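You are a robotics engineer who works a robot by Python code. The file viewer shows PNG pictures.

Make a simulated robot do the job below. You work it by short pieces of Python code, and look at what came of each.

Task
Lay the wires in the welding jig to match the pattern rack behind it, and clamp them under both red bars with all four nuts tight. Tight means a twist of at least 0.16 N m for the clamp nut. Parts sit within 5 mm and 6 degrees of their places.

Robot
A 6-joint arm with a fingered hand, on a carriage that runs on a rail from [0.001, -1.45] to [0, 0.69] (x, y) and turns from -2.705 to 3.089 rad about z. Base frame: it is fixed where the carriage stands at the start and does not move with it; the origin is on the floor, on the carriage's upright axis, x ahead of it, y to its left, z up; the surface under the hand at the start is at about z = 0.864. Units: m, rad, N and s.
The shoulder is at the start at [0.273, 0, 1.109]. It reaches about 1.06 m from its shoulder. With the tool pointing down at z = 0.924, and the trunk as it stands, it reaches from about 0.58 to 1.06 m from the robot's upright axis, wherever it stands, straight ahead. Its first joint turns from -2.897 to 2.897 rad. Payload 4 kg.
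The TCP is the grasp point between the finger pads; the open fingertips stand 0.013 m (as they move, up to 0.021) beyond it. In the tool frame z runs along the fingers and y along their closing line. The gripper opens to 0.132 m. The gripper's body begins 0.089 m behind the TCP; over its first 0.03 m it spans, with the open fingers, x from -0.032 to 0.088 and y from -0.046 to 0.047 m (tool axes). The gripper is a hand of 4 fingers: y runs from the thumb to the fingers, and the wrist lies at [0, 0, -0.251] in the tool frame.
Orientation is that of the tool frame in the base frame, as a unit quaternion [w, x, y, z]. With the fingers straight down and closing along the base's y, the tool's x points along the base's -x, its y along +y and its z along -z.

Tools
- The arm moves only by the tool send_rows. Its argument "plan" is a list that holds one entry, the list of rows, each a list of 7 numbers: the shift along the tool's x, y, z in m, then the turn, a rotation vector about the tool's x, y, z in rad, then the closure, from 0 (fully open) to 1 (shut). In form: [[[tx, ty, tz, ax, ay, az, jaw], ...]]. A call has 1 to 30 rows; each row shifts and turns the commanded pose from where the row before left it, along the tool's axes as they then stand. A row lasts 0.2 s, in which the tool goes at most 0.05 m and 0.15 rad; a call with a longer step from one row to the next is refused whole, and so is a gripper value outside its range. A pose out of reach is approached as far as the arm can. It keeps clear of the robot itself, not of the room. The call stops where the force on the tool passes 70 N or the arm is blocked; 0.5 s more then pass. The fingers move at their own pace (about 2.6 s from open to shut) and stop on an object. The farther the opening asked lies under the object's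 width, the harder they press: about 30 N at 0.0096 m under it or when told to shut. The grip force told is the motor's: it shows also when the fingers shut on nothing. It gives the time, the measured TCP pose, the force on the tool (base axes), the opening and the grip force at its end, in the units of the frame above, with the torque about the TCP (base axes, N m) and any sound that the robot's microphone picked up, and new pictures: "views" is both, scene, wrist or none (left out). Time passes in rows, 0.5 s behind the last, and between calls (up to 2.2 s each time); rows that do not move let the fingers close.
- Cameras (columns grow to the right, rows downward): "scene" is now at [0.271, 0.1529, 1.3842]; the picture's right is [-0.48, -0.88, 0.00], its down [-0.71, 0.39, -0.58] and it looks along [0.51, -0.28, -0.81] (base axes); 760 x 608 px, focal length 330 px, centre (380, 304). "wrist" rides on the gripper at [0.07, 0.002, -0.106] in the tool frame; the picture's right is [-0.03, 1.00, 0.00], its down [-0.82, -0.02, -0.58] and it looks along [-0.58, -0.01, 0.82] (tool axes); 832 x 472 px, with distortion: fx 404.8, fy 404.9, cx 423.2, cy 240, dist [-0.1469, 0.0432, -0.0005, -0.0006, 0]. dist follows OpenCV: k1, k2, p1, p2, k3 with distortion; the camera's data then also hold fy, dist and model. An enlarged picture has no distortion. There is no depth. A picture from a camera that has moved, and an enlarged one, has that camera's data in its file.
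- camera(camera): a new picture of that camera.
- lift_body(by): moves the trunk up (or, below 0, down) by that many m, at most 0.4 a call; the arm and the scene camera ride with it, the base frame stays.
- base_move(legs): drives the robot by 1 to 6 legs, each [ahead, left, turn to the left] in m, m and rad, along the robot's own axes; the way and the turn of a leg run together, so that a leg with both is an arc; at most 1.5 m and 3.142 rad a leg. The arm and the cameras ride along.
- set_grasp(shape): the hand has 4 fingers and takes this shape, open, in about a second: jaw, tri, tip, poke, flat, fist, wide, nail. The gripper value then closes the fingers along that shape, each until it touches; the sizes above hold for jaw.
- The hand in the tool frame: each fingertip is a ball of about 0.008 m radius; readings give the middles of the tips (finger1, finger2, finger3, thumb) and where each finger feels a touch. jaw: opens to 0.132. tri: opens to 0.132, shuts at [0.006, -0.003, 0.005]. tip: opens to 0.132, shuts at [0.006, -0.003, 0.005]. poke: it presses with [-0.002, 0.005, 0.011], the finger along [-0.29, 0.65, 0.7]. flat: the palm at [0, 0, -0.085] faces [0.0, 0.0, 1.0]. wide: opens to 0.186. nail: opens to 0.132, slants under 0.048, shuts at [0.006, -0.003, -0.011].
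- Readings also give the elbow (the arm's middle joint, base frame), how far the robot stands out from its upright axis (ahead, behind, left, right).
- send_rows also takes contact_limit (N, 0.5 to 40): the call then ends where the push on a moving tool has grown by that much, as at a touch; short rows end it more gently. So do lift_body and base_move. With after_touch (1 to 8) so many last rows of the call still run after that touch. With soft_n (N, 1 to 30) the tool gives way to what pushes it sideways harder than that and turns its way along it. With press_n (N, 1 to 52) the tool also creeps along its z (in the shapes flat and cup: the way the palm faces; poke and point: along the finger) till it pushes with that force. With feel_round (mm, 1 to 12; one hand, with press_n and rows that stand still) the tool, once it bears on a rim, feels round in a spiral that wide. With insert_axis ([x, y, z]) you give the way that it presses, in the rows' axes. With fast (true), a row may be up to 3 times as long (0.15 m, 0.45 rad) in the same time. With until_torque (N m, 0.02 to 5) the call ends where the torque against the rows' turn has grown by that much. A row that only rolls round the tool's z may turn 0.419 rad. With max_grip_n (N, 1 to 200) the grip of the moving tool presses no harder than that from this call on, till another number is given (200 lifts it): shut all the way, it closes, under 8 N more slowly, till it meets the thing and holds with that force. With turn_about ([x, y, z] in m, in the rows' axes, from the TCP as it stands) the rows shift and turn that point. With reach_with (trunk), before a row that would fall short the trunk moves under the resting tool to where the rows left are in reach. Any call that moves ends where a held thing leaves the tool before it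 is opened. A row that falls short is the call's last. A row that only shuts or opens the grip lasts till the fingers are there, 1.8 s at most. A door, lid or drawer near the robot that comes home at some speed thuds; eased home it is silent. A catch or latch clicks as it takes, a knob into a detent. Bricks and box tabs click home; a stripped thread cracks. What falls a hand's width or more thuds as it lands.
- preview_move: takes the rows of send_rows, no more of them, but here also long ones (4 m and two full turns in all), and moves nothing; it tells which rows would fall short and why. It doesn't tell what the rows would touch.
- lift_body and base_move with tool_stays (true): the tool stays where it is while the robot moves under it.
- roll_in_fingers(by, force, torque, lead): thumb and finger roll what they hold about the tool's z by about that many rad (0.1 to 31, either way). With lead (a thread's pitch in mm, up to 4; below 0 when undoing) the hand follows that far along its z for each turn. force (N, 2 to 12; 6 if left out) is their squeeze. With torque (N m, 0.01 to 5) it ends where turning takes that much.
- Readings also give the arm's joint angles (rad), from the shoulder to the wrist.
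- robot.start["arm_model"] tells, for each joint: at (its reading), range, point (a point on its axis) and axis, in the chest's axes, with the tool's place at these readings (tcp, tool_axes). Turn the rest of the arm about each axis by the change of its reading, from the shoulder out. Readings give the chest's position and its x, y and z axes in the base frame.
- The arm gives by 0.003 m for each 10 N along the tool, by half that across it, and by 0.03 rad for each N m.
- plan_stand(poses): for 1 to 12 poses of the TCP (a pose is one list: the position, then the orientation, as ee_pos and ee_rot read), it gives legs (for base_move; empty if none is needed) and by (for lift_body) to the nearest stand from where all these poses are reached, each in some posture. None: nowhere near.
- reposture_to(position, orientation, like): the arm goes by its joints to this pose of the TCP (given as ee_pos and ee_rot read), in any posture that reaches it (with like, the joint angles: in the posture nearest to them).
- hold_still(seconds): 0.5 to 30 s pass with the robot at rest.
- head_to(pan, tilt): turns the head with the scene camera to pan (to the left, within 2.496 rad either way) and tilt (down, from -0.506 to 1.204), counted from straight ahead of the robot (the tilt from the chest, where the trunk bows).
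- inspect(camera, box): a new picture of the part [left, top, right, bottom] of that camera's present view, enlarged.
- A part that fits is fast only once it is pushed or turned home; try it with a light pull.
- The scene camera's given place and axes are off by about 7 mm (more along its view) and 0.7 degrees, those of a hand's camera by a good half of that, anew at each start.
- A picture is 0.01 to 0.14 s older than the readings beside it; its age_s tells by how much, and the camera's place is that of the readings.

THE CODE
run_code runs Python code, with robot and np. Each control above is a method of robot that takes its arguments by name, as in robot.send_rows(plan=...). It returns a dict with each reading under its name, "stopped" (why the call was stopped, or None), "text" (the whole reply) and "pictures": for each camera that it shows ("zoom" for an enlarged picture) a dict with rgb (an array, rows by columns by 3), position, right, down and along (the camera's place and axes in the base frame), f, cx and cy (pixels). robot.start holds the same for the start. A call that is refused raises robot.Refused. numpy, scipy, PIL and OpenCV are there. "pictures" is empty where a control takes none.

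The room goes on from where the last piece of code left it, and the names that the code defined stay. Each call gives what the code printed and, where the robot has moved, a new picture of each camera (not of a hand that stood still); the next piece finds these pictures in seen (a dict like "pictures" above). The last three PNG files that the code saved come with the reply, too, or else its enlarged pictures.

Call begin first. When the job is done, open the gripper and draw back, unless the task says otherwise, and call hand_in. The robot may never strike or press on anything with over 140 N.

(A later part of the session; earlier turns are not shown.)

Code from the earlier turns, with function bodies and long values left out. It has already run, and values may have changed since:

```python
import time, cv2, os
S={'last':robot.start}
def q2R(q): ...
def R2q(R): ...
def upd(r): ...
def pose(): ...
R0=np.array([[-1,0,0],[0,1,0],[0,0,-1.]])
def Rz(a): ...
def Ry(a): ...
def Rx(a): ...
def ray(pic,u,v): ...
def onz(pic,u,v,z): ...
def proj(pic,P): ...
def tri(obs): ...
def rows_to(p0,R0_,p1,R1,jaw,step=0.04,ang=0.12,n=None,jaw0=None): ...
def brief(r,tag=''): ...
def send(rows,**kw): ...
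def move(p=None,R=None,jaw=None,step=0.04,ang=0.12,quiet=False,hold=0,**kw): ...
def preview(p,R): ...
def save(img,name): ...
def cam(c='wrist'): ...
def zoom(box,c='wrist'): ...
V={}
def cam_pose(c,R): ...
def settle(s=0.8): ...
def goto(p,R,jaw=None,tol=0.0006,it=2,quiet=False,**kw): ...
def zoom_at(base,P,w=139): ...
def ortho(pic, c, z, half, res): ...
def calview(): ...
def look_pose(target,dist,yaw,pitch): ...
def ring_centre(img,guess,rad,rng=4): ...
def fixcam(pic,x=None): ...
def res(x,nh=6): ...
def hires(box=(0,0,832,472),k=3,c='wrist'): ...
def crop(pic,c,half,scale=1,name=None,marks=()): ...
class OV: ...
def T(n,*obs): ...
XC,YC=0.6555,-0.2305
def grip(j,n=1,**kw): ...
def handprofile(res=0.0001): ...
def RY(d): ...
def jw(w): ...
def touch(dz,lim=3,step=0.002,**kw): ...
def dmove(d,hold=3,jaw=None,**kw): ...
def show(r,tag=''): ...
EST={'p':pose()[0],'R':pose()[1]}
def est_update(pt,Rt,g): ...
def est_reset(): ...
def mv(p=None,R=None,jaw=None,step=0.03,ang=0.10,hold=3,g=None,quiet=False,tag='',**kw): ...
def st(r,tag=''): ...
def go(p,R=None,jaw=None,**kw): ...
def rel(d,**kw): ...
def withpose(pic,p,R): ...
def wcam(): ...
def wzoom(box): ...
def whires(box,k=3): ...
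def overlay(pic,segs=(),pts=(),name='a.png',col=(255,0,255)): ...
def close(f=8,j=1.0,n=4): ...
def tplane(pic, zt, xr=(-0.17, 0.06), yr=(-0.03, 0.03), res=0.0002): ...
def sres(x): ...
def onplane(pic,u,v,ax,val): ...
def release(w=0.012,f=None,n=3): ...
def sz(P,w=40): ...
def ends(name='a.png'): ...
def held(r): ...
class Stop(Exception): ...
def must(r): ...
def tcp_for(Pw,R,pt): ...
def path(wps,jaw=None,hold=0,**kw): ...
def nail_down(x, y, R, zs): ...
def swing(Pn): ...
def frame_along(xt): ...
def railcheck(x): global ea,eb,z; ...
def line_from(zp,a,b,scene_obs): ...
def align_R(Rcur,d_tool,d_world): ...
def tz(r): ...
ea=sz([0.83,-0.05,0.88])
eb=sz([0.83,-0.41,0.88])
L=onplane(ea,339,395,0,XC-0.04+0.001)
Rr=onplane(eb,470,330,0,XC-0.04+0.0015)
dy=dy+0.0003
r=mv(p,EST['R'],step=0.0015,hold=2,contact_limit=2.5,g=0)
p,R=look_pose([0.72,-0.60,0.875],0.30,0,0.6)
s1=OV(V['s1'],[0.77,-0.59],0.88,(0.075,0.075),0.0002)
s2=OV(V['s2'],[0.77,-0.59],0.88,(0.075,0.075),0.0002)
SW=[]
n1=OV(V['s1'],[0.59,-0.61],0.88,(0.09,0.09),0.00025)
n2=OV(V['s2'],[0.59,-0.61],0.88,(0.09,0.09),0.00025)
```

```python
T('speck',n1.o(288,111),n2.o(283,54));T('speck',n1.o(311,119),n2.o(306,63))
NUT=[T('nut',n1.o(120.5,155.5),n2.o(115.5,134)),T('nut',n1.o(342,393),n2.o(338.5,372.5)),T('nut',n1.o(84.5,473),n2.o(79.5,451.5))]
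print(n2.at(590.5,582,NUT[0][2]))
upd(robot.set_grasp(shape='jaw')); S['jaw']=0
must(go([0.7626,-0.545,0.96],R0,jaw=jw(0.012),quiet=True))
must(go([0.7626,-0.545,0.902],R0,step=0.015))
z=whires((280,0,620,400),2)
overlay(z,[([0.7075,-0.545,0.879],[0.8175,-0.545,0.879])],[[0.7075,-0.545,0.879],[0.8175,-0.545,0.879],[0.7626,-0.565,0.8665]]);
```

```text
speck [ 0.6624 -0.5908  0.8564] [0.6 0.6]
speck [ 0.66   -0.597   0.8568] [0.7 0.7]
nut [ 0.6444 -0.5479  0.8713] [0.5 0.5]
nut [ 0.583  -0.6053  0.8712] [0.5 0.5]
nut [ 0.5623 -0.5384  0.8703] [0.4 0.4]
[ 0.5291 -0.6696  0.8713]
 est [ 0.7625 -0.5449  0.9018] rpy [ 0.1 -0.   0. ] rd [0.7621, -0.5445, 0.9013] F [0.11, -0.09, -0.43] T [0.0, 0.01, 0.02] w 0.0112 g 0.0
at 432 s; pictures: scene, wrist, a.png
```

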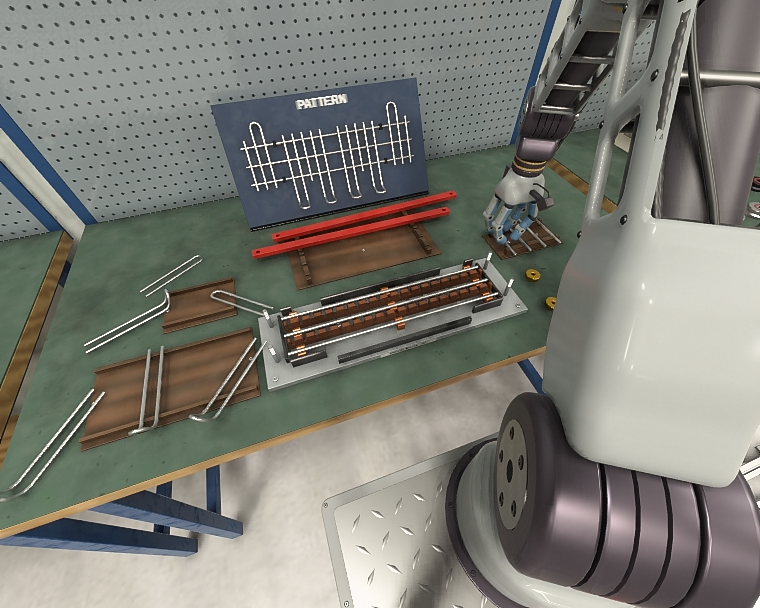

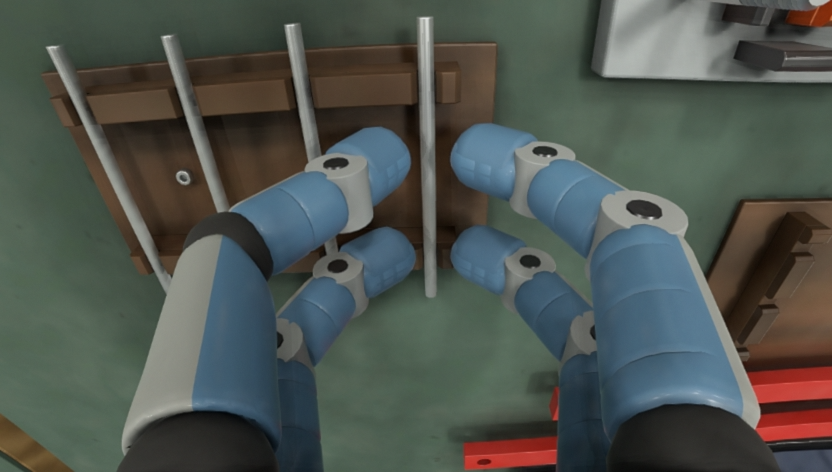

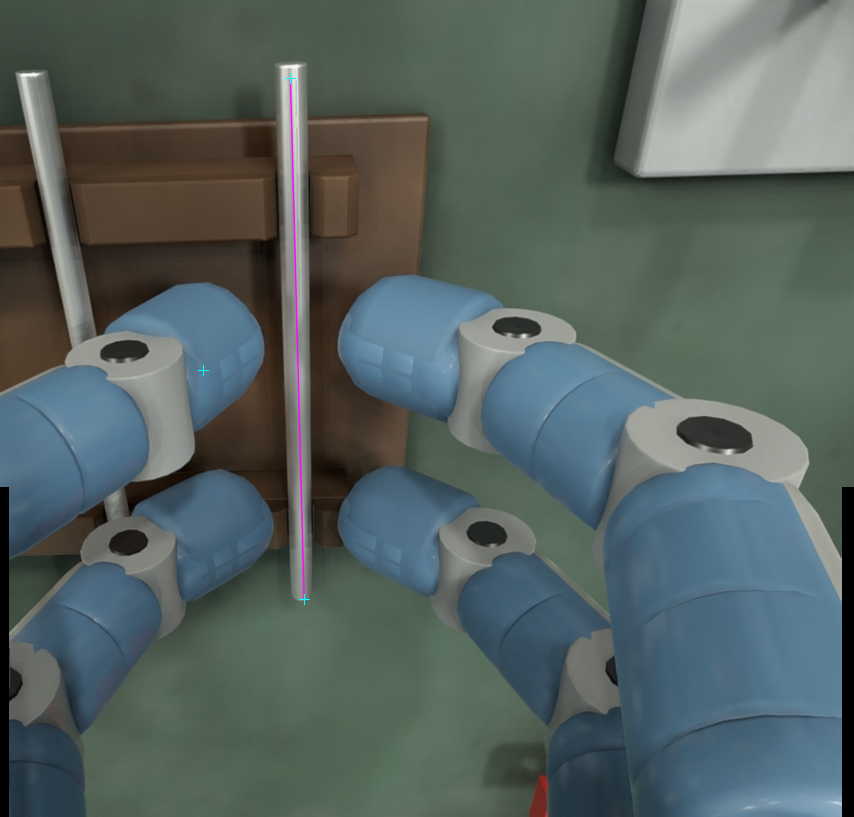

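```python
print(onz(z,291,66,0.8795),onz(z,301,593,0.8795),onz(z,335,237,0.8815),onz(z,330,497,0.8815))
xs_=0.7607
r=mv([xs_,-0.5452,0.8838],R0,step=0.003,contact_limit=2.5,g=0.1)
r=close(3.5,n=4)
r=rel([0,0,0.008],step=0.003); print(tz(r))
z=whires((280,0,620,400),2); save(z['rgb'],'a.png')
```

```text
[ 0.7058 -0.5449  0.8795] [ 0.8149 -0.5457  0.8795] [ 0.7313 -0.5381  0.8815] [ 0.7858 -0.5389  0.8815]
 est [ 0.7607 -0.5452  0.8839] rpy [ 0. -0.  0.] rd [0.761, -0.5454, 0.8845] F [0.11, 0.04, -0.15] T [0.01, -0.01, -0.01] w 0.0112 g 0.1  
close est [ 0.7607 -0.5452  0.8839] rpy [ 0. -0.  0.] rd [0.761, -0.5454, 0.8844] F [0.02, -0.06, 0.2] T [0.02, -0.02, 0.0] w 0.0002 g 4.1 {'touch': [[0.0174, 0.0026, 0.0054], [-0.0174, 0.0025, 0.0045], [-0.0172, -0.0018, 0.0058], [0.0182, -0.0013, 0.0051]]} 
[[0.0183, 0.0092, 0.0055], [-0.0184, 0.0091, 0.0052], [-0.018, -0.0076, 0.0051], [0.018, -0.0073, 0.0063]]
 est [ 0.7608 -0.545   0.8919] rpy [ 0.1 -0.   0.1] rd [0.7609, -0.5444, 0.892] F [-0.28, -0.5, -0.31] T [-0.01, -0.02, 0.02] w 0.0002 g 3.9 {'touch': [[0.0181, 0.0034, 0.0054], [-0.0176, 0.0028, 0.0052], [-0.0182, -0.0023, 0.0053], [0.0187, -0.0019, 0.0049]]} 
[0.0052 4.    ]
at 437 s; pictures: scene, wrist, a.png
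```

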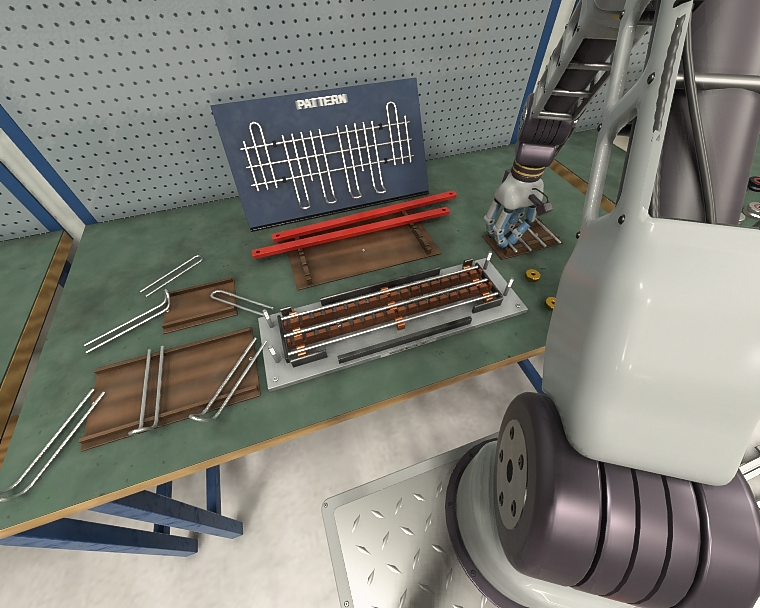

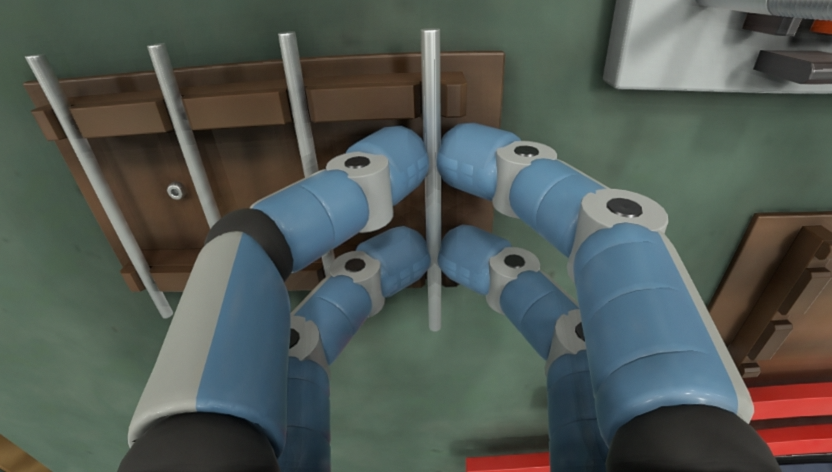

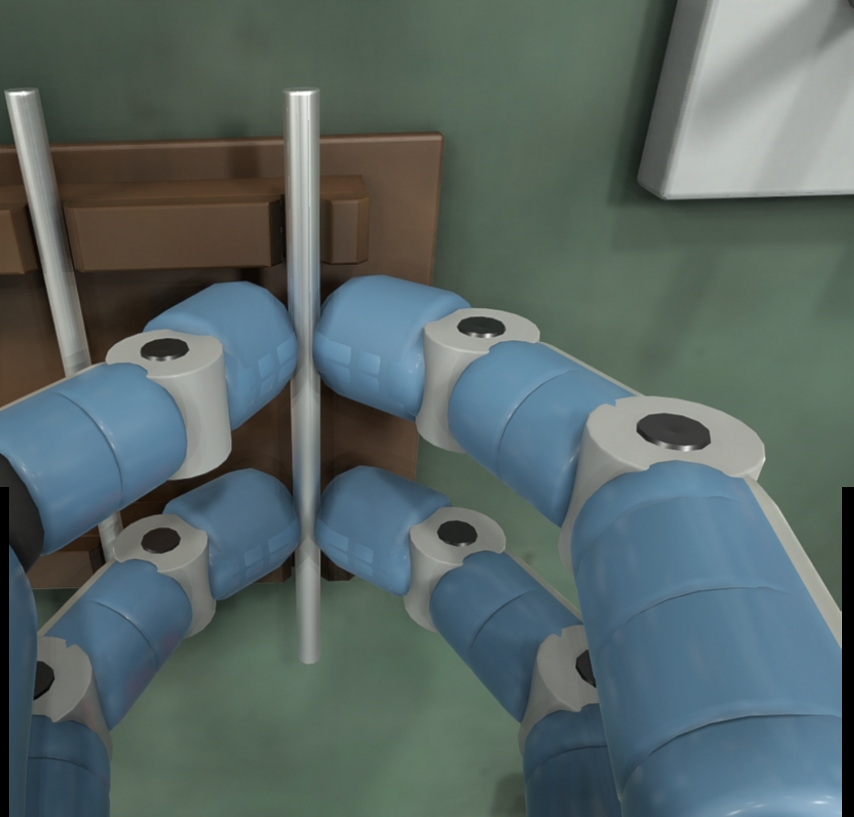

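```python
def on_tool(pic,u,v,zt):
    o,d=ray(pic,u,v); p,R=EST['p'],EST['R']; o=R.T@(o-p); d=R.T@d; return o+d*(zt-o[2])/d[2]
a=on_tool(z,302,91,0.005); b=on_tool(z,308,656,0.005); print(a,b,np.linalg.norm(a-b))
def slot(k): return YC+(9-k)*0.022
def jigview(pic,yc,segs_t=(),name='a.png',half=(0.085,0.075),res=0.00015,xc=None,zz=0.896):
    ov=OV(pic,[XC-0.005 if xc is None else xc,yc],zz,half,res); im=ov.im.copy()
    def pt(P): return tuple(int(round((c-.5)*16)) for c in ov.px(np.array(P,float)))
    def ln(A,B,c): cv2.line(im,pt(A),pt(B),c,1,cv2.LINE_AA,4)
    for k in range(18):
        y0=slot(k)-0.003;y1=slot(k+1)+0.003
        for x in (XC-0.02,XC+0.02):
            c=[[x-0.004,y0,0.8952],[x+0.004,y0,0.8952],[x+0.004,y1,0.8952],[x-0.004,y1,0.8952]]
            for i in range(4): ln(c[i],c[(i+1)%4],(0,255,0))
    for x,ys in ((XC+0.059,[(-0.131,0.131),(0.188,0.208),(-0.208,-0.188)]),(XC-0.059,[(0.146,0.208),(-0.208,-0.146)])):
        for y0,y1 in ys: ln([x,YC+y0,0.893],[x,YC+y1,0.893],(255,255,0))
    for A,B in segs_t:
        A=EST['p']+EST['R']@np.array(A);B=EST['p']+EST['R']@np.array(B); ln(A,B,(255,0,255))
    if name: save(im,name)
    return ov
INH=(a,b)
def place_pose(a,b,centre,xdir=(-1,0,0),Rn=R0):
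    R=align_R(Rn,a-b,xdir); return np.array(centre)-R@((a+b)/2),R
p,R=place_pose(a,b,[XC-0.001,slot(12),0.909]); print(p)
must(mv([xs_,-0.545,0.945],R0,step=0.012,hold=0,quiet=True))
must(mv([p[0],p[1],0.945],R,step=0.02,hold=0,quiet=True))
r=must(go(p,R,step=0.008)); print(tz(r))
z=whires((130,0,730,400),3)
ov=jigview(z,slot(12),[INH])
```

```text
[0.0553 0.0013 0.005 ] [-0.0553  0.0003  0.005 ] 0.11057504338697256
[ 0.6545 -0.2973  0.914 ]
 est [ 0.6551 -0.2974  0.9139] rpy [-0.1  0.   0.6] rd [0.6568, -0.2976, 0.9135] F [0.08, 0.06, -0.27] T [-0.02, 0.0, -0.01] w 0.0002 g 3.3  
[nan  0.]
at 444 s; pictures: scene, wrist, a.png
```

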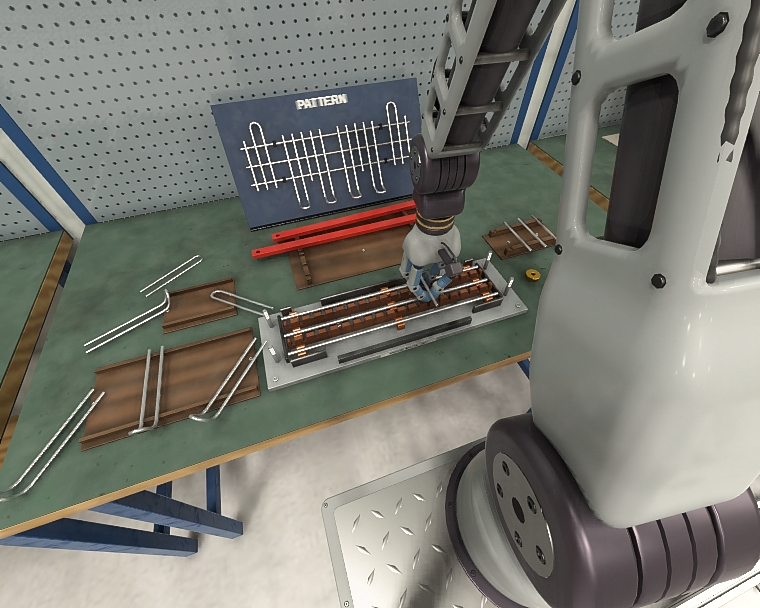

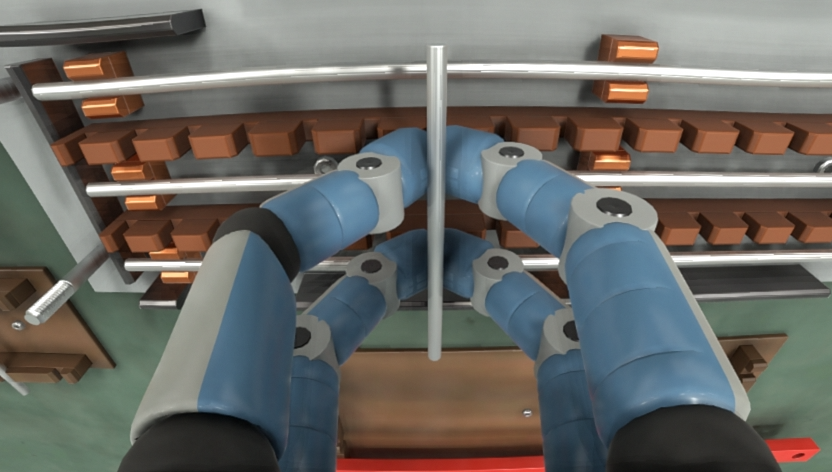

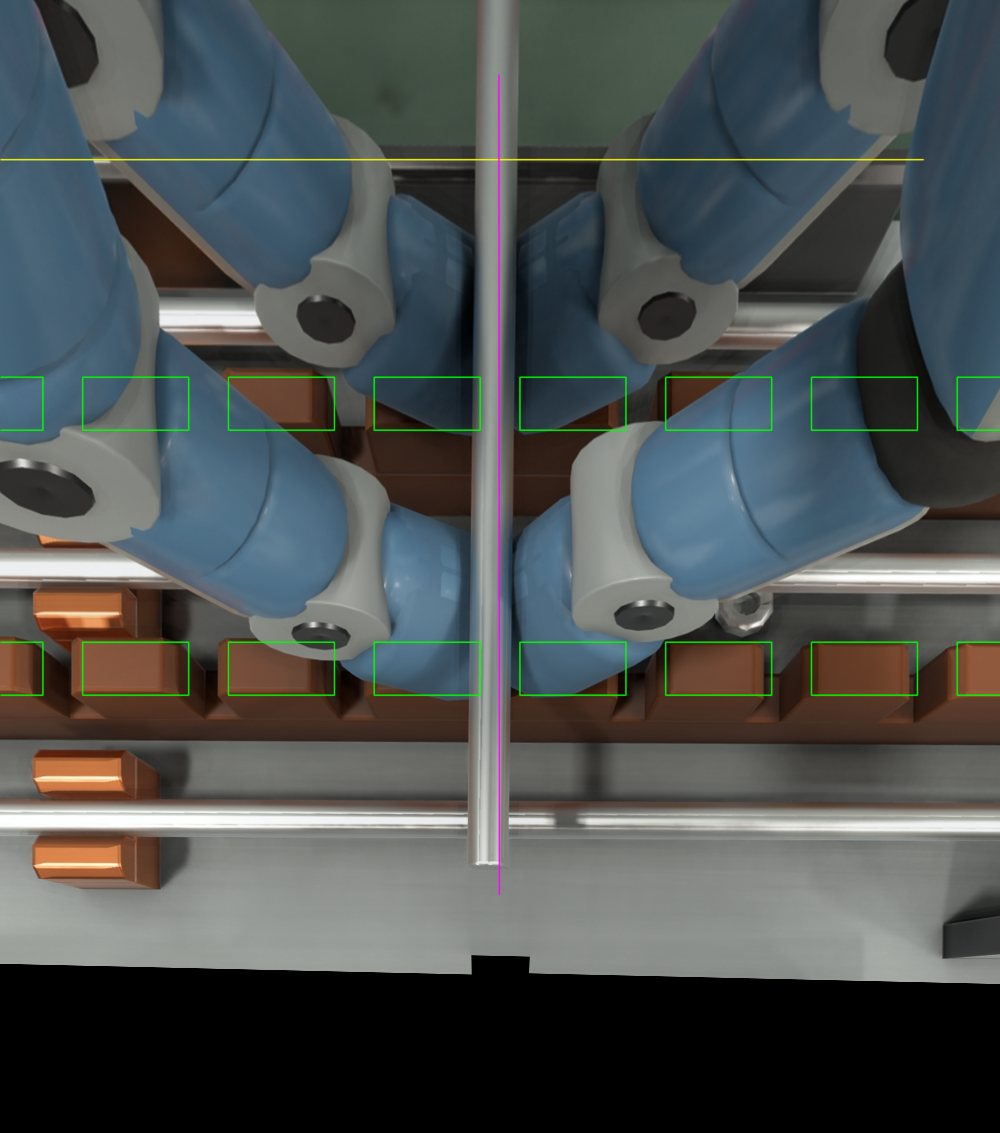

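```python
def wire_from_ends(pic,e1,e2,L=0.110):
    best=None
    for zt in np.arange(-0.015,0.012,0.0001):
        a=on_tool(pic,*e1,zt);b=on_tool(pic,*e2,zt);e=abs(np.linalg.norm(a-b)-L)
        if best is None or e<best[0]: best=(e,a,b)
    return best[1],best[2]
ims=[]
for i in range(3):
    r=settle(0.6); z=whires((330,0,540,400),2); ims.append(z['rgb'][:,150:450])
save(np.hstack(ims),'a.png'); print(z['rgb'].shape)
```

```text
(813, 848, 3)
at 446 s; pictures: scene, wrist, a.png
```

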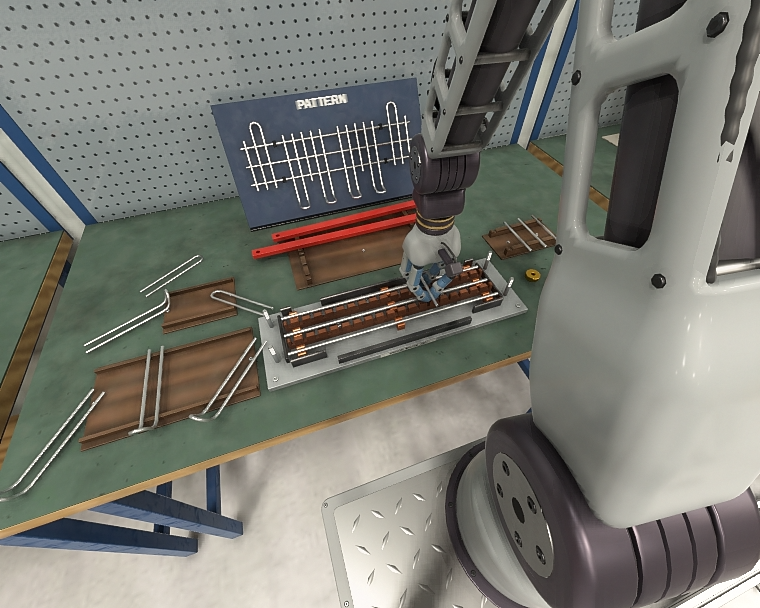

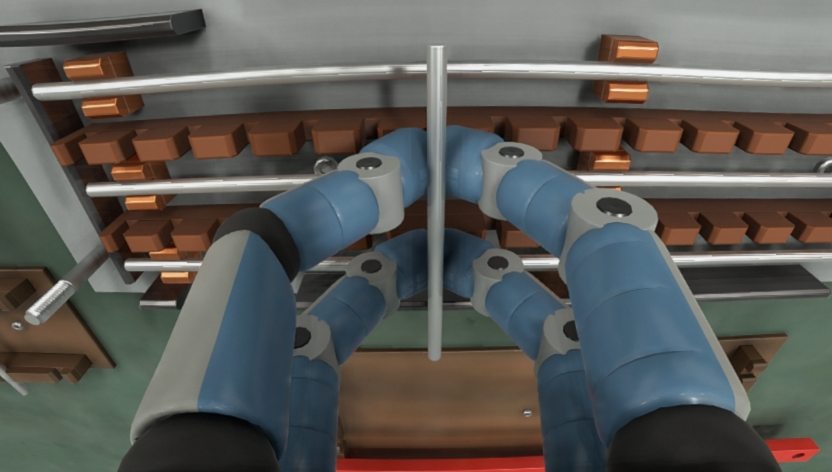

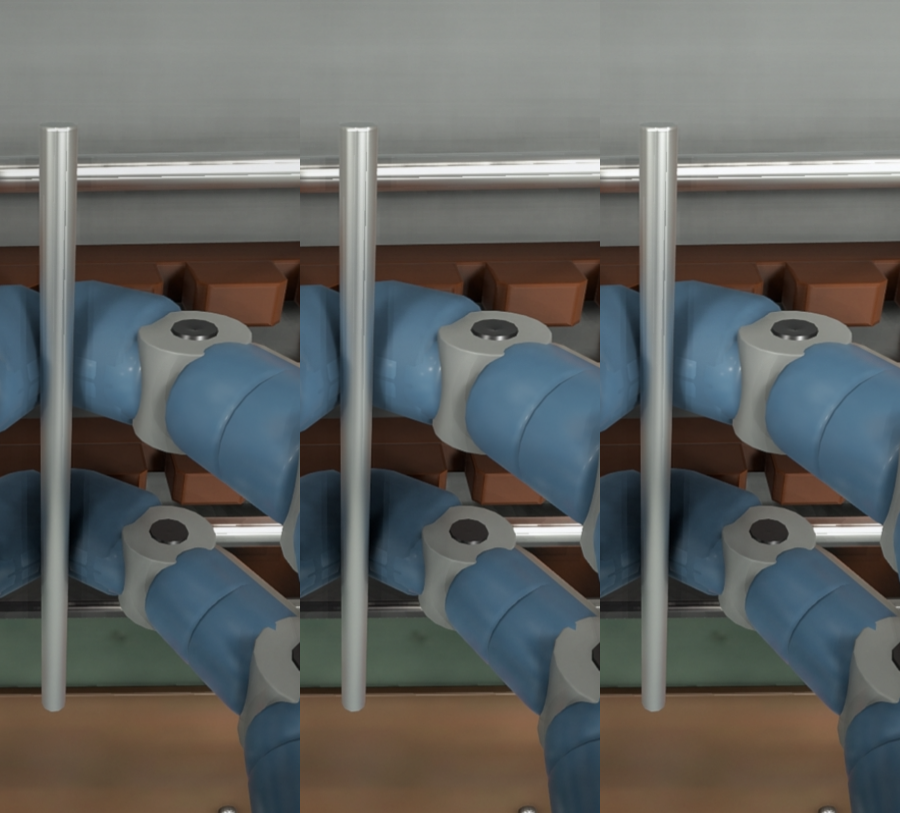

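```python
a,b=wire_from_ends(z,(208,128),(203,704)); print(a,b)
mx=(a[0]+b[0])/2
p=EST['p'].copy(); p[0]=XC-0.001+mx; p[1]+=0.0009; p[2]=0.9108; print(p)
r=mv(p,EST['R'],step=0.0015,hold=2,contact_limit=2.5,g=0)
release(0.010)
must(rel([0,0,0.04],step=0.012,jaw=jw(0.01),quiet=True))
r=mv(jaw=jw(0.08),quiet=True)
z=whires((130,0,730,400),3)
ov=jigview(z,slot(12),zz=0.8905,res=0.0002)
```

```text
[ 0.0534  0.0024 -0.0093] [-0.0566 -0.0001 -0.0093]
[ 0.6529 -0.2965  0.9108]
 est [ 0.6529 -0.2965  0.9108] rpy [-0.1  0.   0.6] rd [0.6523, -0.2973, 0.9103] F [0.25, -0.11, -0.27] T [-0.04, -0.02, -0.01] w 0.0002 g 3.2  
open est [ 0.6529 -0.2965  0.9108] rpy [-0.1  0.   0.6] rd [0.6519, -0.2966, 0.9107] F [0.12, -0.15, 1.73] T [0.0, 0.02, 0.01] w 0.011 g 0.2 {'touch': [None, [-0.0211, 0.0124, 0.014], None, [0.0177, -0.016, 0.0138]]}
at 453 s; pictures: scene, wrist, a.png
```

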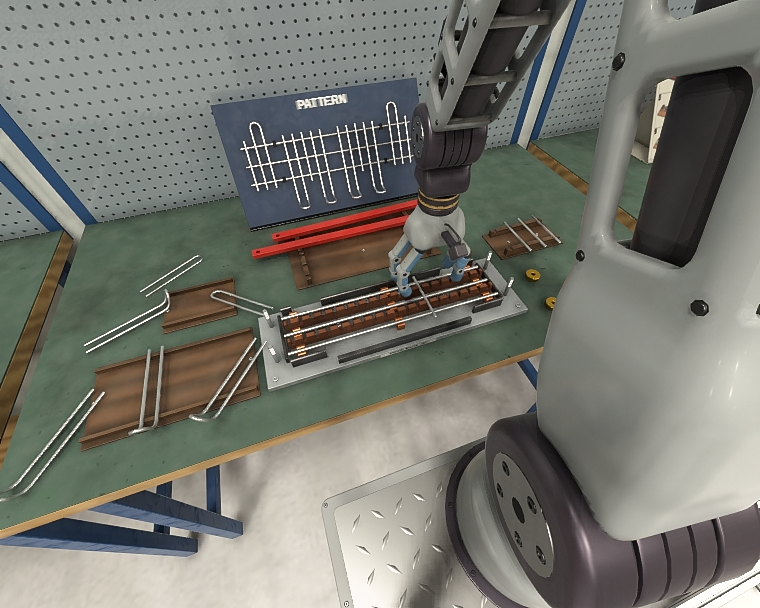

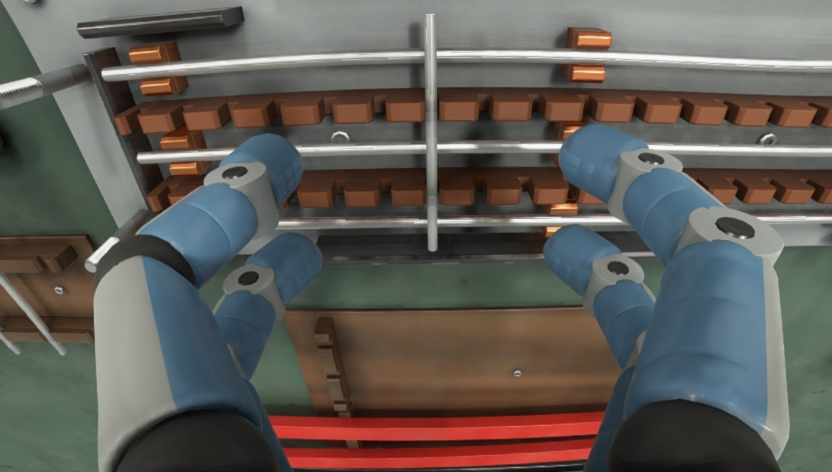

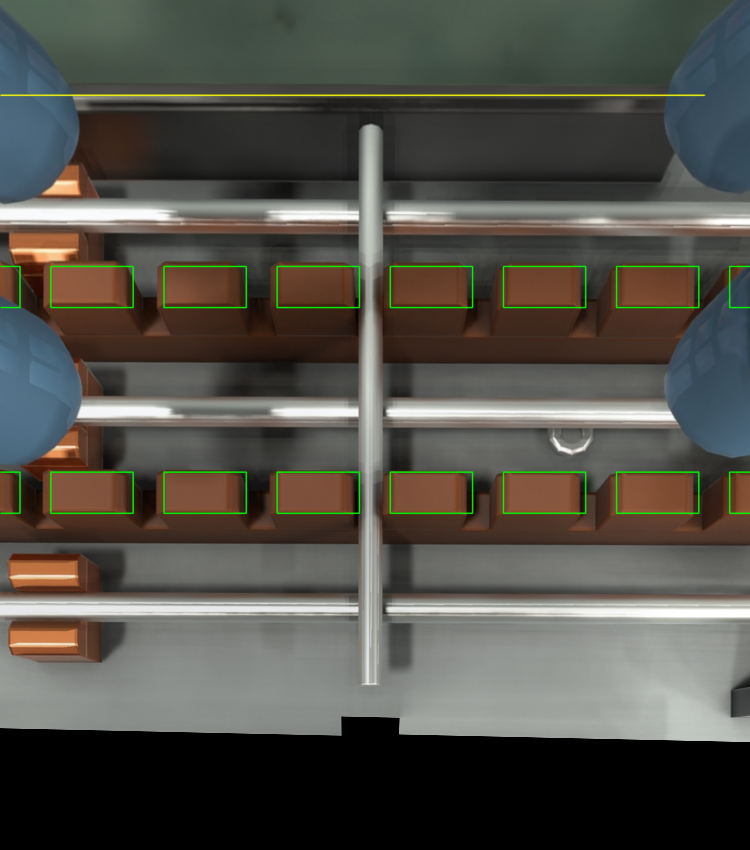

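```python
def pick_short(i,f=2.0,dz=0.0045):
    y=-0.5452-0.040*i
    must(mv([EST['p'][0],EST['p'][1],0.955],jaw=jw(0.012),quiet=True,hold=0))
    must(go([0.7605,y,0.955],R0,quiet=True))
    must(go([0.7605,y,0.900],R0,step=0.015,quiet=True))
    r=must(mv([0.7605,y,0.8795+dz],R0,step=0.003,contact_limit=2.5,g=0.1))
    r=close(f,n=4)
    r=must(rel([0,0,0.008],step=0.003)); print(tz(r))
    return r
def carry_short(k,dx=0):
    p=EST['p'].copy()
    r=must(mv([p[0],p[1],0.945],R0,step=0.010,hold=0,quiet=True)); print(tz(r))
    r=must(mv([XC+dx,slot(k),0.945],R0,step=0.02,hold=0,quiet=True)); print(tz(r))
    r=must(go([XC+dx,slot(k)+0.0003,0.914],R0,step=0.008)); print(tz(r))
    global z,ov
    z=whires((130,0,730,400),3)
    ov=jigview(z,slot(k),half=(0.085,0.06),name=None); im=ov.im
    ov=jigview(z,slot(k),half=(0.075,0.06),xc=XC+0.005)
    zc=crop(z,proj(z,EST['p']+EST['R']@[0,0,0.005])[0]+[0,-40],(120,520)); save(zc['rgb'],'b.png'); return zc
pick_short(1)
zc=carry_short(6,-0.0005)
```

```text
est [ 0.7605 -0.5854  0.884 ] rpy [0. 0. 0.] rd [0.7609, -0.5868, 0.8843] F [0.18, -0.08, 0.04] T [-0.04, -0.01, 0.0] w 0.012 g 0.1  
close est [ 0.7605 -0.5854  0.884 ] rpy [0. 0. 0.] rd [0.7609, -0.5867, 0.8842] F [0.02, -0.05, 0.28] T [-0.03, -0.01, 0.02] w 0.0016 g 2.2 {'touch': [[0.0183, 0.0032, 0.0044], [-0.0181, 0.0029, 0.0042], [-0.0179, -0.0018, 0.0045], [0.0182, -0.0018, 0.0059]]} 
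[[0.0186, 0.0094, 0.0053], [-0.0189, 0.0085, 0.0049], [-0.0176, -0.0089, 0.005], [0.0184, -0.0078, 0.0054]]
 est [ 0.7607 -0.5855  0.892 ] rpy [0. 0. 0.] rd [0.7611, -0.5859, 0.8921] F [0.08, -0.17, -0.42] T [0.02, -0.01, -0.04] w 0.0016 g 2.3 {'touch': [[0.0179, 0.0027, 0.0049], [-0.0178, 0.0031, 0.0051], [-0.018, -0.0017, 0.0053], [0.0181, -0.0022, 0.0047]]} 
[0.005 4.   ]
[0.005 4.   ]
[0.0052 4.    ]
 est [ 0.6554 -0.1641  0.9137] rpy [ 0.  -0.1 -0. ] rd [0.6565, -0.1638, 0.9129] F [0.03, -0.19, -0.42] T [0.01, -0.01, 0.02] w 0.0016 g 2.3 {'touch': [[0.0185, 0.0027, 0.0051], [-0.0178, 0.0033, 0.0053], [-0.0177, -0.0029, 0.0048], [0.0177, -0.0025, 0.0062]]} 
[0.0054 4.    ]
at 473 s; pictures: scene, wrist, a.png, b.png
```

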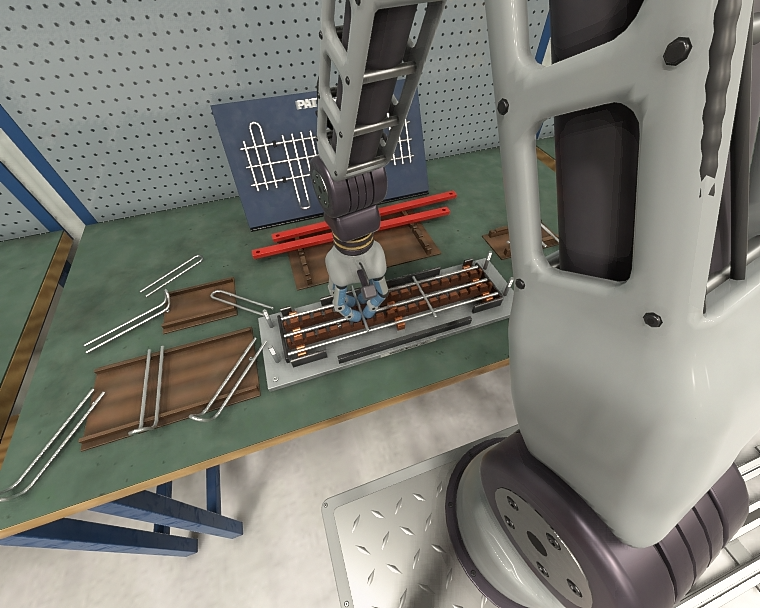

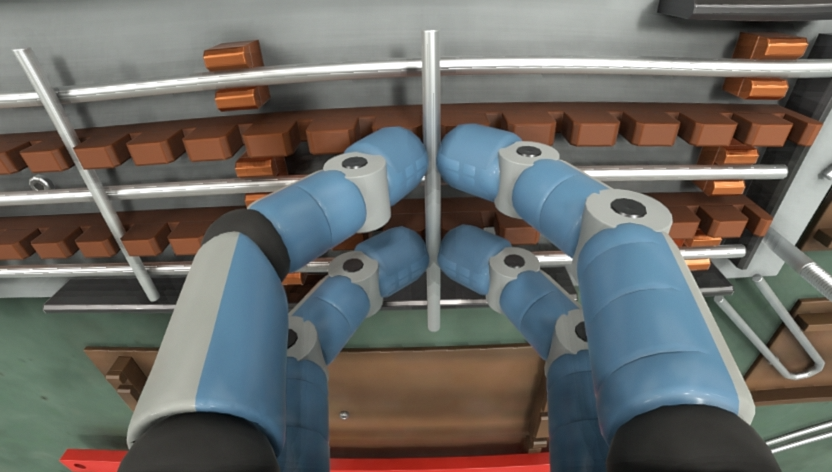

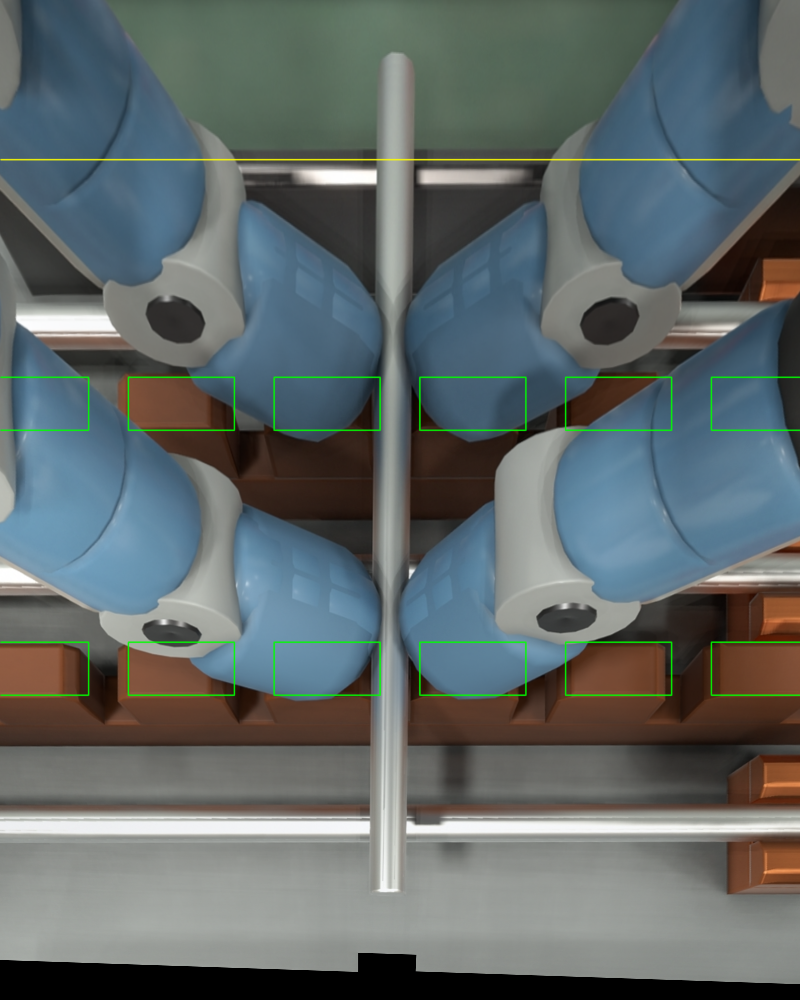

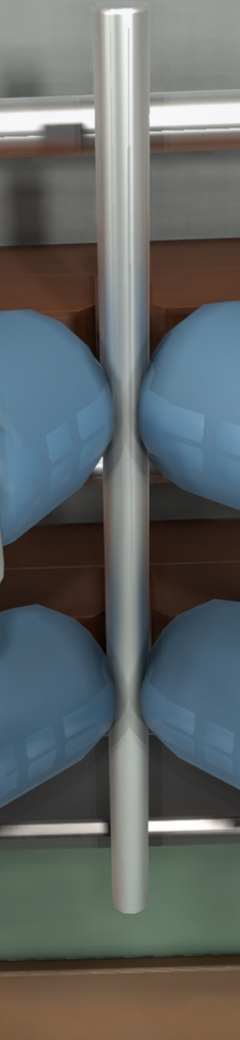

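```python
def drop_short(k,dx=0,dy=0,name='c.png'):
    p=EST['p']+[dx,dy,0]; p[2]=0.9110
    r=mv(p,EST['R'],step=0.0015,hold=2,contact_limit=2.5,g=0)
    release(0.010)
    must(rel([0,0,0.04],step=0.012,jaw=jw(0.01),quiet=True))
    r=mv(jaw=jw(0.06),quiet=True)
    z=whires((250,0,610,330),3)
    jigview(z,slot(k),zz=0.8905,res=0.00025,half=(0.075,0.05),xc=XC,name=name)
drop_short(6,-0.0007)
pick_short(2)
zc=carry_short(18,-0.0002)
```

```text
est [ 0.6556 -0.1643  0.9128] rpy [ 0.1 -0.1 -0.1] rd [0.6556, -0.1643, 0.9128] F [-0.34, -0.48, 1.27] T [0.0, 0.0, -0.01] w 0.0017 g 1.7 {'touch': [[0.0183, 0.0034, 0.0065], [-0.0182, 0.0034, 0.0067], [-0.0186, -0.0033, 0.0063], [0.0192, -0.0039, 0.0079]]} stopped in row 4: the force on the tool changed by as much as was asked; the commanded pose now lies on the row's line, as far along as the tool got
open est [ 0.6556 -0.1643  0.9128] rpy [ 0.1 -0.1 -0.1] rd [0.6556, -0.1642, 0.9128] F [-0.18, 0.13, 1.2] T [-0.01, -0.01, -0.03] w 0.0103 g 0.0 {'touch': [[0.0211, 0.0124, 0.0143], None, [-0.0174, -0.0125, 0.014], None]} 
 est [ 0.7604 -0.6252  0.8839] rpy [-0.  0.  0.] rd [0.7598, -0.6249, 0.8831] F [-0.16, -0.08, -0.32] T [0.02, 0.03, -0.04] w 0.0109 g 0.0  
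close est [ 0.7604 -0.6252  0.8839] rpy [-0.  0.  0.] rd [0.7598, -0.6248, 0.883] F [0.07, 0.08, 0.02] T [0.03, -0.02, 0.02] w 0.0011 g 2.1 {'touch': [[0.0179, 0.0031, 0.0052], [-0.0181, 0.0033, 0.0051], [-0.0178, -0.0013, 0.0052], [0.0176, -0.0015, 0.0051]]} 
[[0.0183, 0.0091, 0.0051], [-0.0175, 0.0088, 0.0058], [-0.0181, -0.0092, 0.0048], [0.0177, -0.0081, 0.0053]]
 est [ 0.7608 -0.625   0.8917] rpy [-0.   0.   0.1] rd [0.7621, -0.6245, 0.891] F [0.29, 0.5, -0.48] T [-0.01, 0.01, 0.01] w 0.0011 g 1.7 {'touch': [[0.0176, 0.0028, 0.0052], [-0.0178, 0.0031, 0.0051], [-0.0177, -0.0017, 0.0053], [0.0179, -0.0015, 0.0049]]} 
[0.0051 4.    ]
[0.0052 4.    ]
[0.0052 4.    ]
 est [ 0.6552 -0.428   0.9139] rpy [-0.  -0.1  0.1] rd [0.655, -0.4276, 0.9137] F [0.09, 0.03, -0.19] T [0.01, 0.04, 0.0] w 0.0011 g 1.7 {'touch': [[0.0177, 0.0035, 0.0055], [-0.0183, 0.0029, 0.0056], [-0.0174, -0.0024, 0.0049], [0.0183, -0.0025, 0.0051]]} 
[0.0053 4.    ]
at 499 s; pictures: scene, wrist, c.png, a.png, b.png
```

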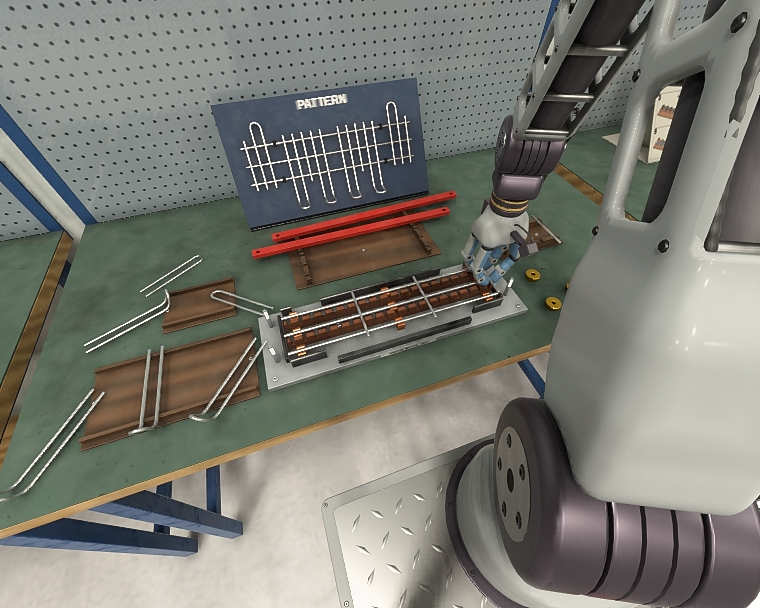

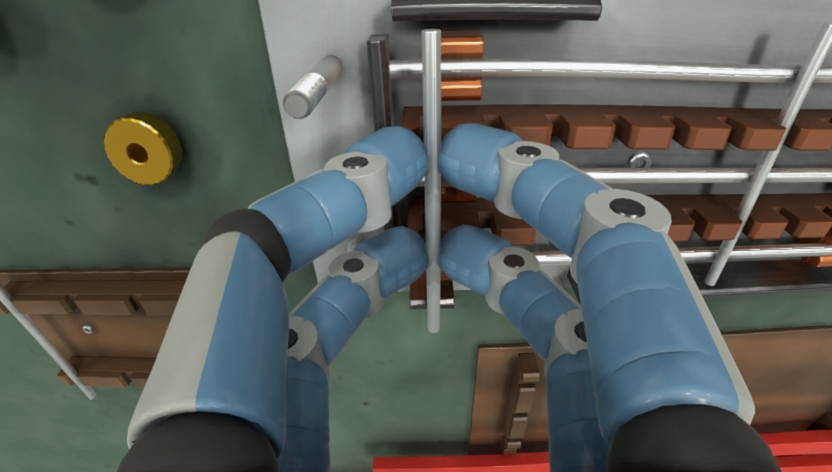

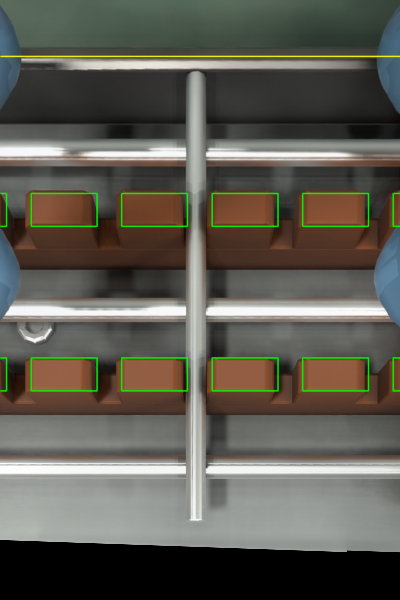

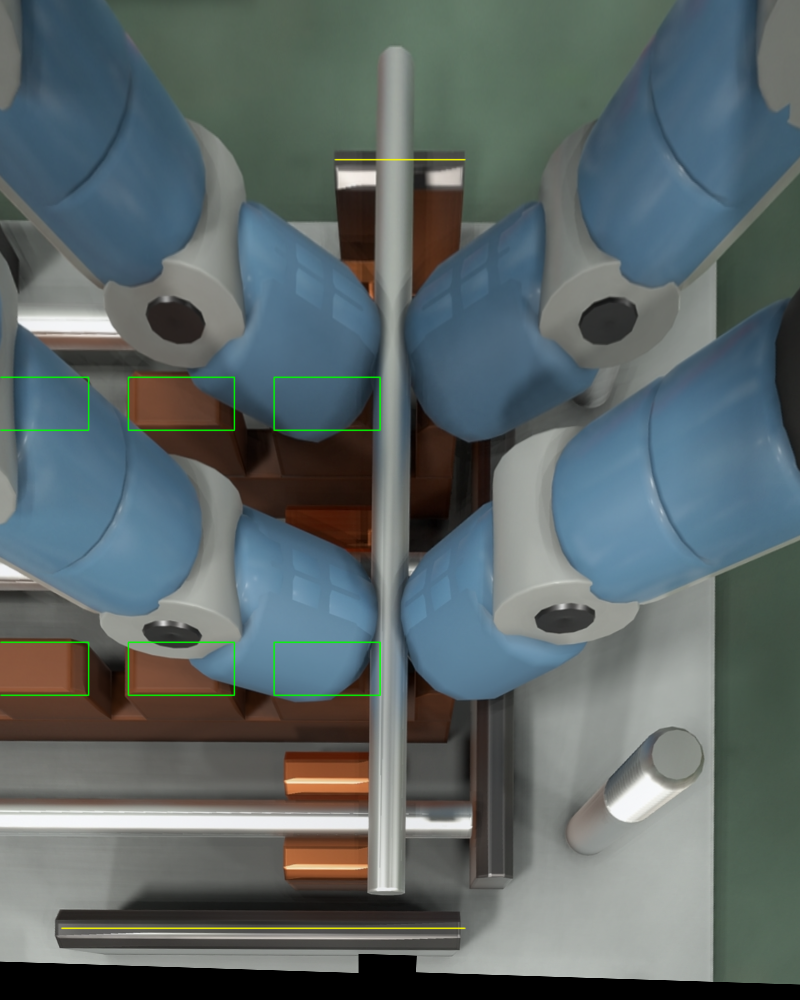

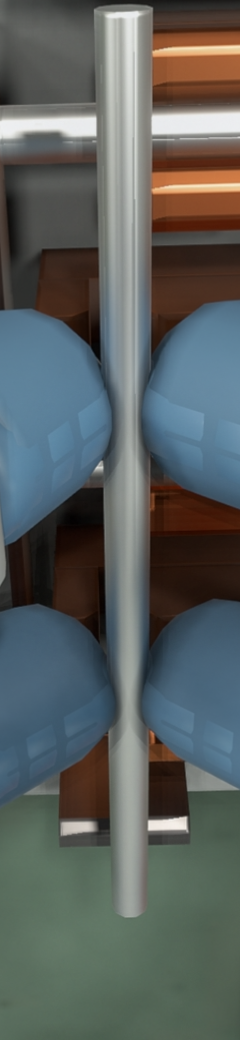

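```python
drop_short(18,0.0002,-0.001)
pick_short(3)
zc=carry_short(0,0.0)
```

```text
est [ 0.6554 -0.429   0.911 ] rpy [-0.  -0.1  0.1] rd [0.655, -0.4279, 0.9114] F [0.36, 0.03, -0.1] T [-0.01, 0.03, 0.02] w 0.0011 g 1.8 {'touch': [[0.018, 0.0028, 0.005], [-0.0175, 0.0028, 0.005], [-0.0181, -0.0025, 0.0047], [0.0183, -0.0017, 0.0046]]} 
open est [ 0.6554 -0.429   0.911 ] rpy [-0.  -0.1  0.1] rd [0.655, -0.4279, 0.9115] F [-0.11, 0.21, -0.08] T [0.02, -0.01, -0.01] w 0.008 g 0.2  
 est [ 0.7605 -0.6653  0.8839] rpy [-0. -0. -0.] rd [0.7601, -0.6659, 0.8827] F [-0.42, 0.28, 0.0] T [-0.01, -0.03, 0.02] w 0.0145 g 0.0  
close est [ 0.7605 -0.6653  0.8839] rpy [-0. -0. -0.] rd [0.7601, -0.6658, 0.8827] F [-0.09, 0.11, 0.09] T [0.01, 0.0, 0.01] w 0.004 g 2.2 {'touch': [[0.0186, 0.0013, 0.0045], [-0.0182, 0.0015, 0.0041], [-0.0179, -0.0034, 0.0047], [0.0191, -0.0033, 0.0034]]} 
[[0.0186, 0.009, 0.005], [-0.0187, 0.0077, 0.0059], [-0.0177, -0.01, 0.0047], [0.0188, -0.0097, 0.0049]]
 est [ 0.7606 -0.6651  0.8918] rpy [-0.  0. -0.] rd [0.7612, -0.6645, 0.8914] F [0.01, -0.05, -0.18] T [0.0, 0.02, -0.01] w 0.0038 g 2.1 {'touch': [[0.0183, 0.0029, 0.0035], [-0.0183, 0.0024, 0.004], [-0.0179, -0.0027, 0.0044], [0.0195, -0.0031, 0.0038]]} 
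[0.0039 4.    ]
[nan  0.]
 est [ 0.75   -0.6074  0.9446] rpy [-0.1  0.   0. ] rd [0.75, -0.6074, 0.9446] F [-0.2, -0.2, 0.6] T [-0.07, -0.02, -0.06] w 0.0001 g 2.2  stopped in row 5: the held thing left the tool; the commanded pose is now the measured one
Traceback (most recent call last):
  File "code70", line 4, in <module>
    zc=carry_short(0,0.0)
  File "code68", line 14, in carry_short
    r=must(mv([XC+dx,slot(k),0.945],R0,step=0.02,hold=0,quiet=True)); print(tz(r))
  File "code36", line 4, in must
    if r['stopped']: raise Stop(r['stopped'])
                     ^^^^^^^^^^^^^^^^^^^^^^^^
Stop: stopped in row 5: the held thing left the tool; the commanded pose is now the measured one
at 520 s; pictures: scene, wrist, c.png
```

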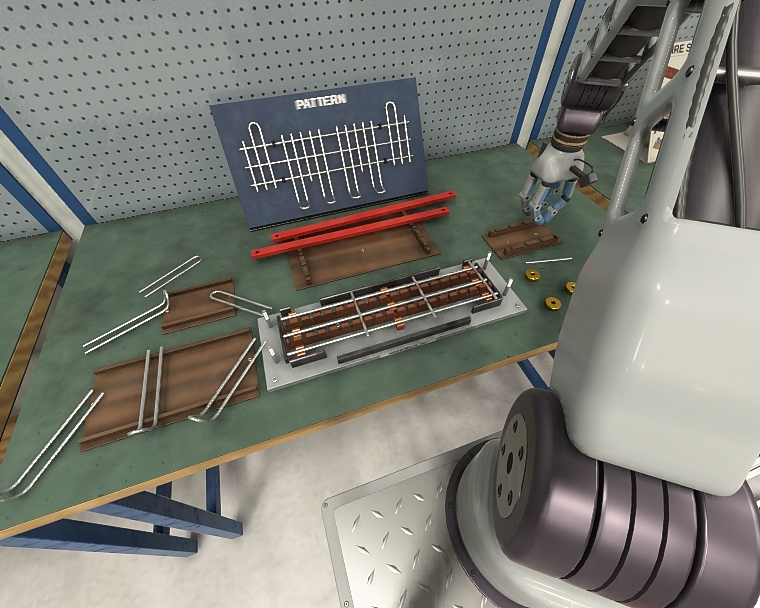

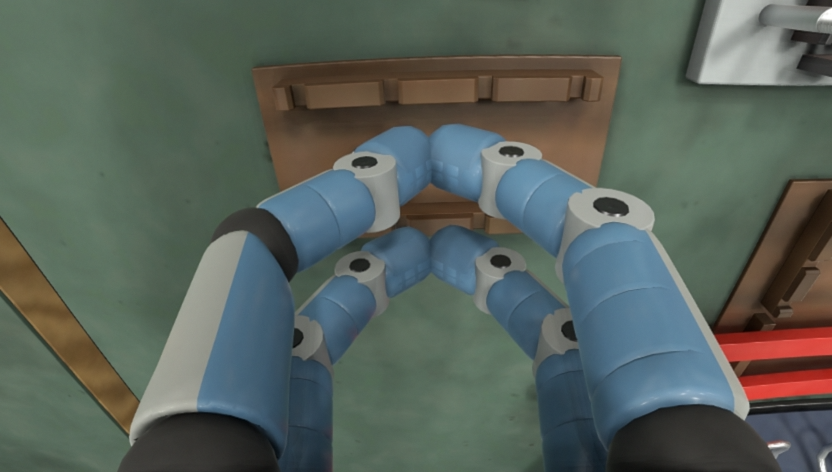

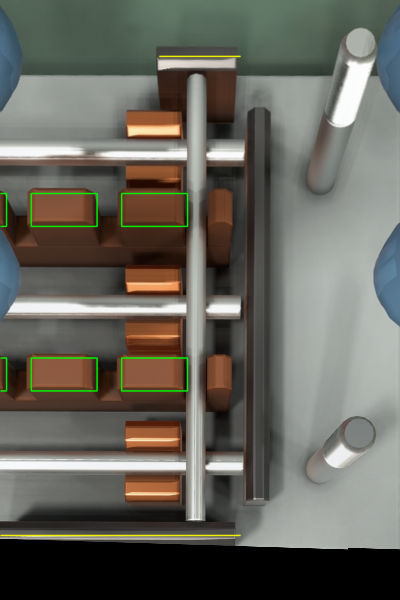

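```python
must(rel([0,0,0.05],quiet=True))
upd(robot.set_grasp(shape='nail')); S['jaw']=0
p,R=look_pose([0.68,-0.62,0.863],0.26,0,0.6)
must(go(p,R)); V['s3']=whires((250,0,620,330),3)
s3=OV(V['s3'],[0.65,-0.62],0.8632,(0.09,0.11),0.00025,'a.png')
```

```text
est [ 0.6737 -0.6183  0.9961] rpy [-0.  34.3 -0. ] rd [0.6731, -0.6178, 0.9966] F [0.16, 0.01, 0.16] T [0.01, 0.03, -0.01] w 0.1319 g 0.0
at 525 s; pictures: scene, wrist, a.png
```

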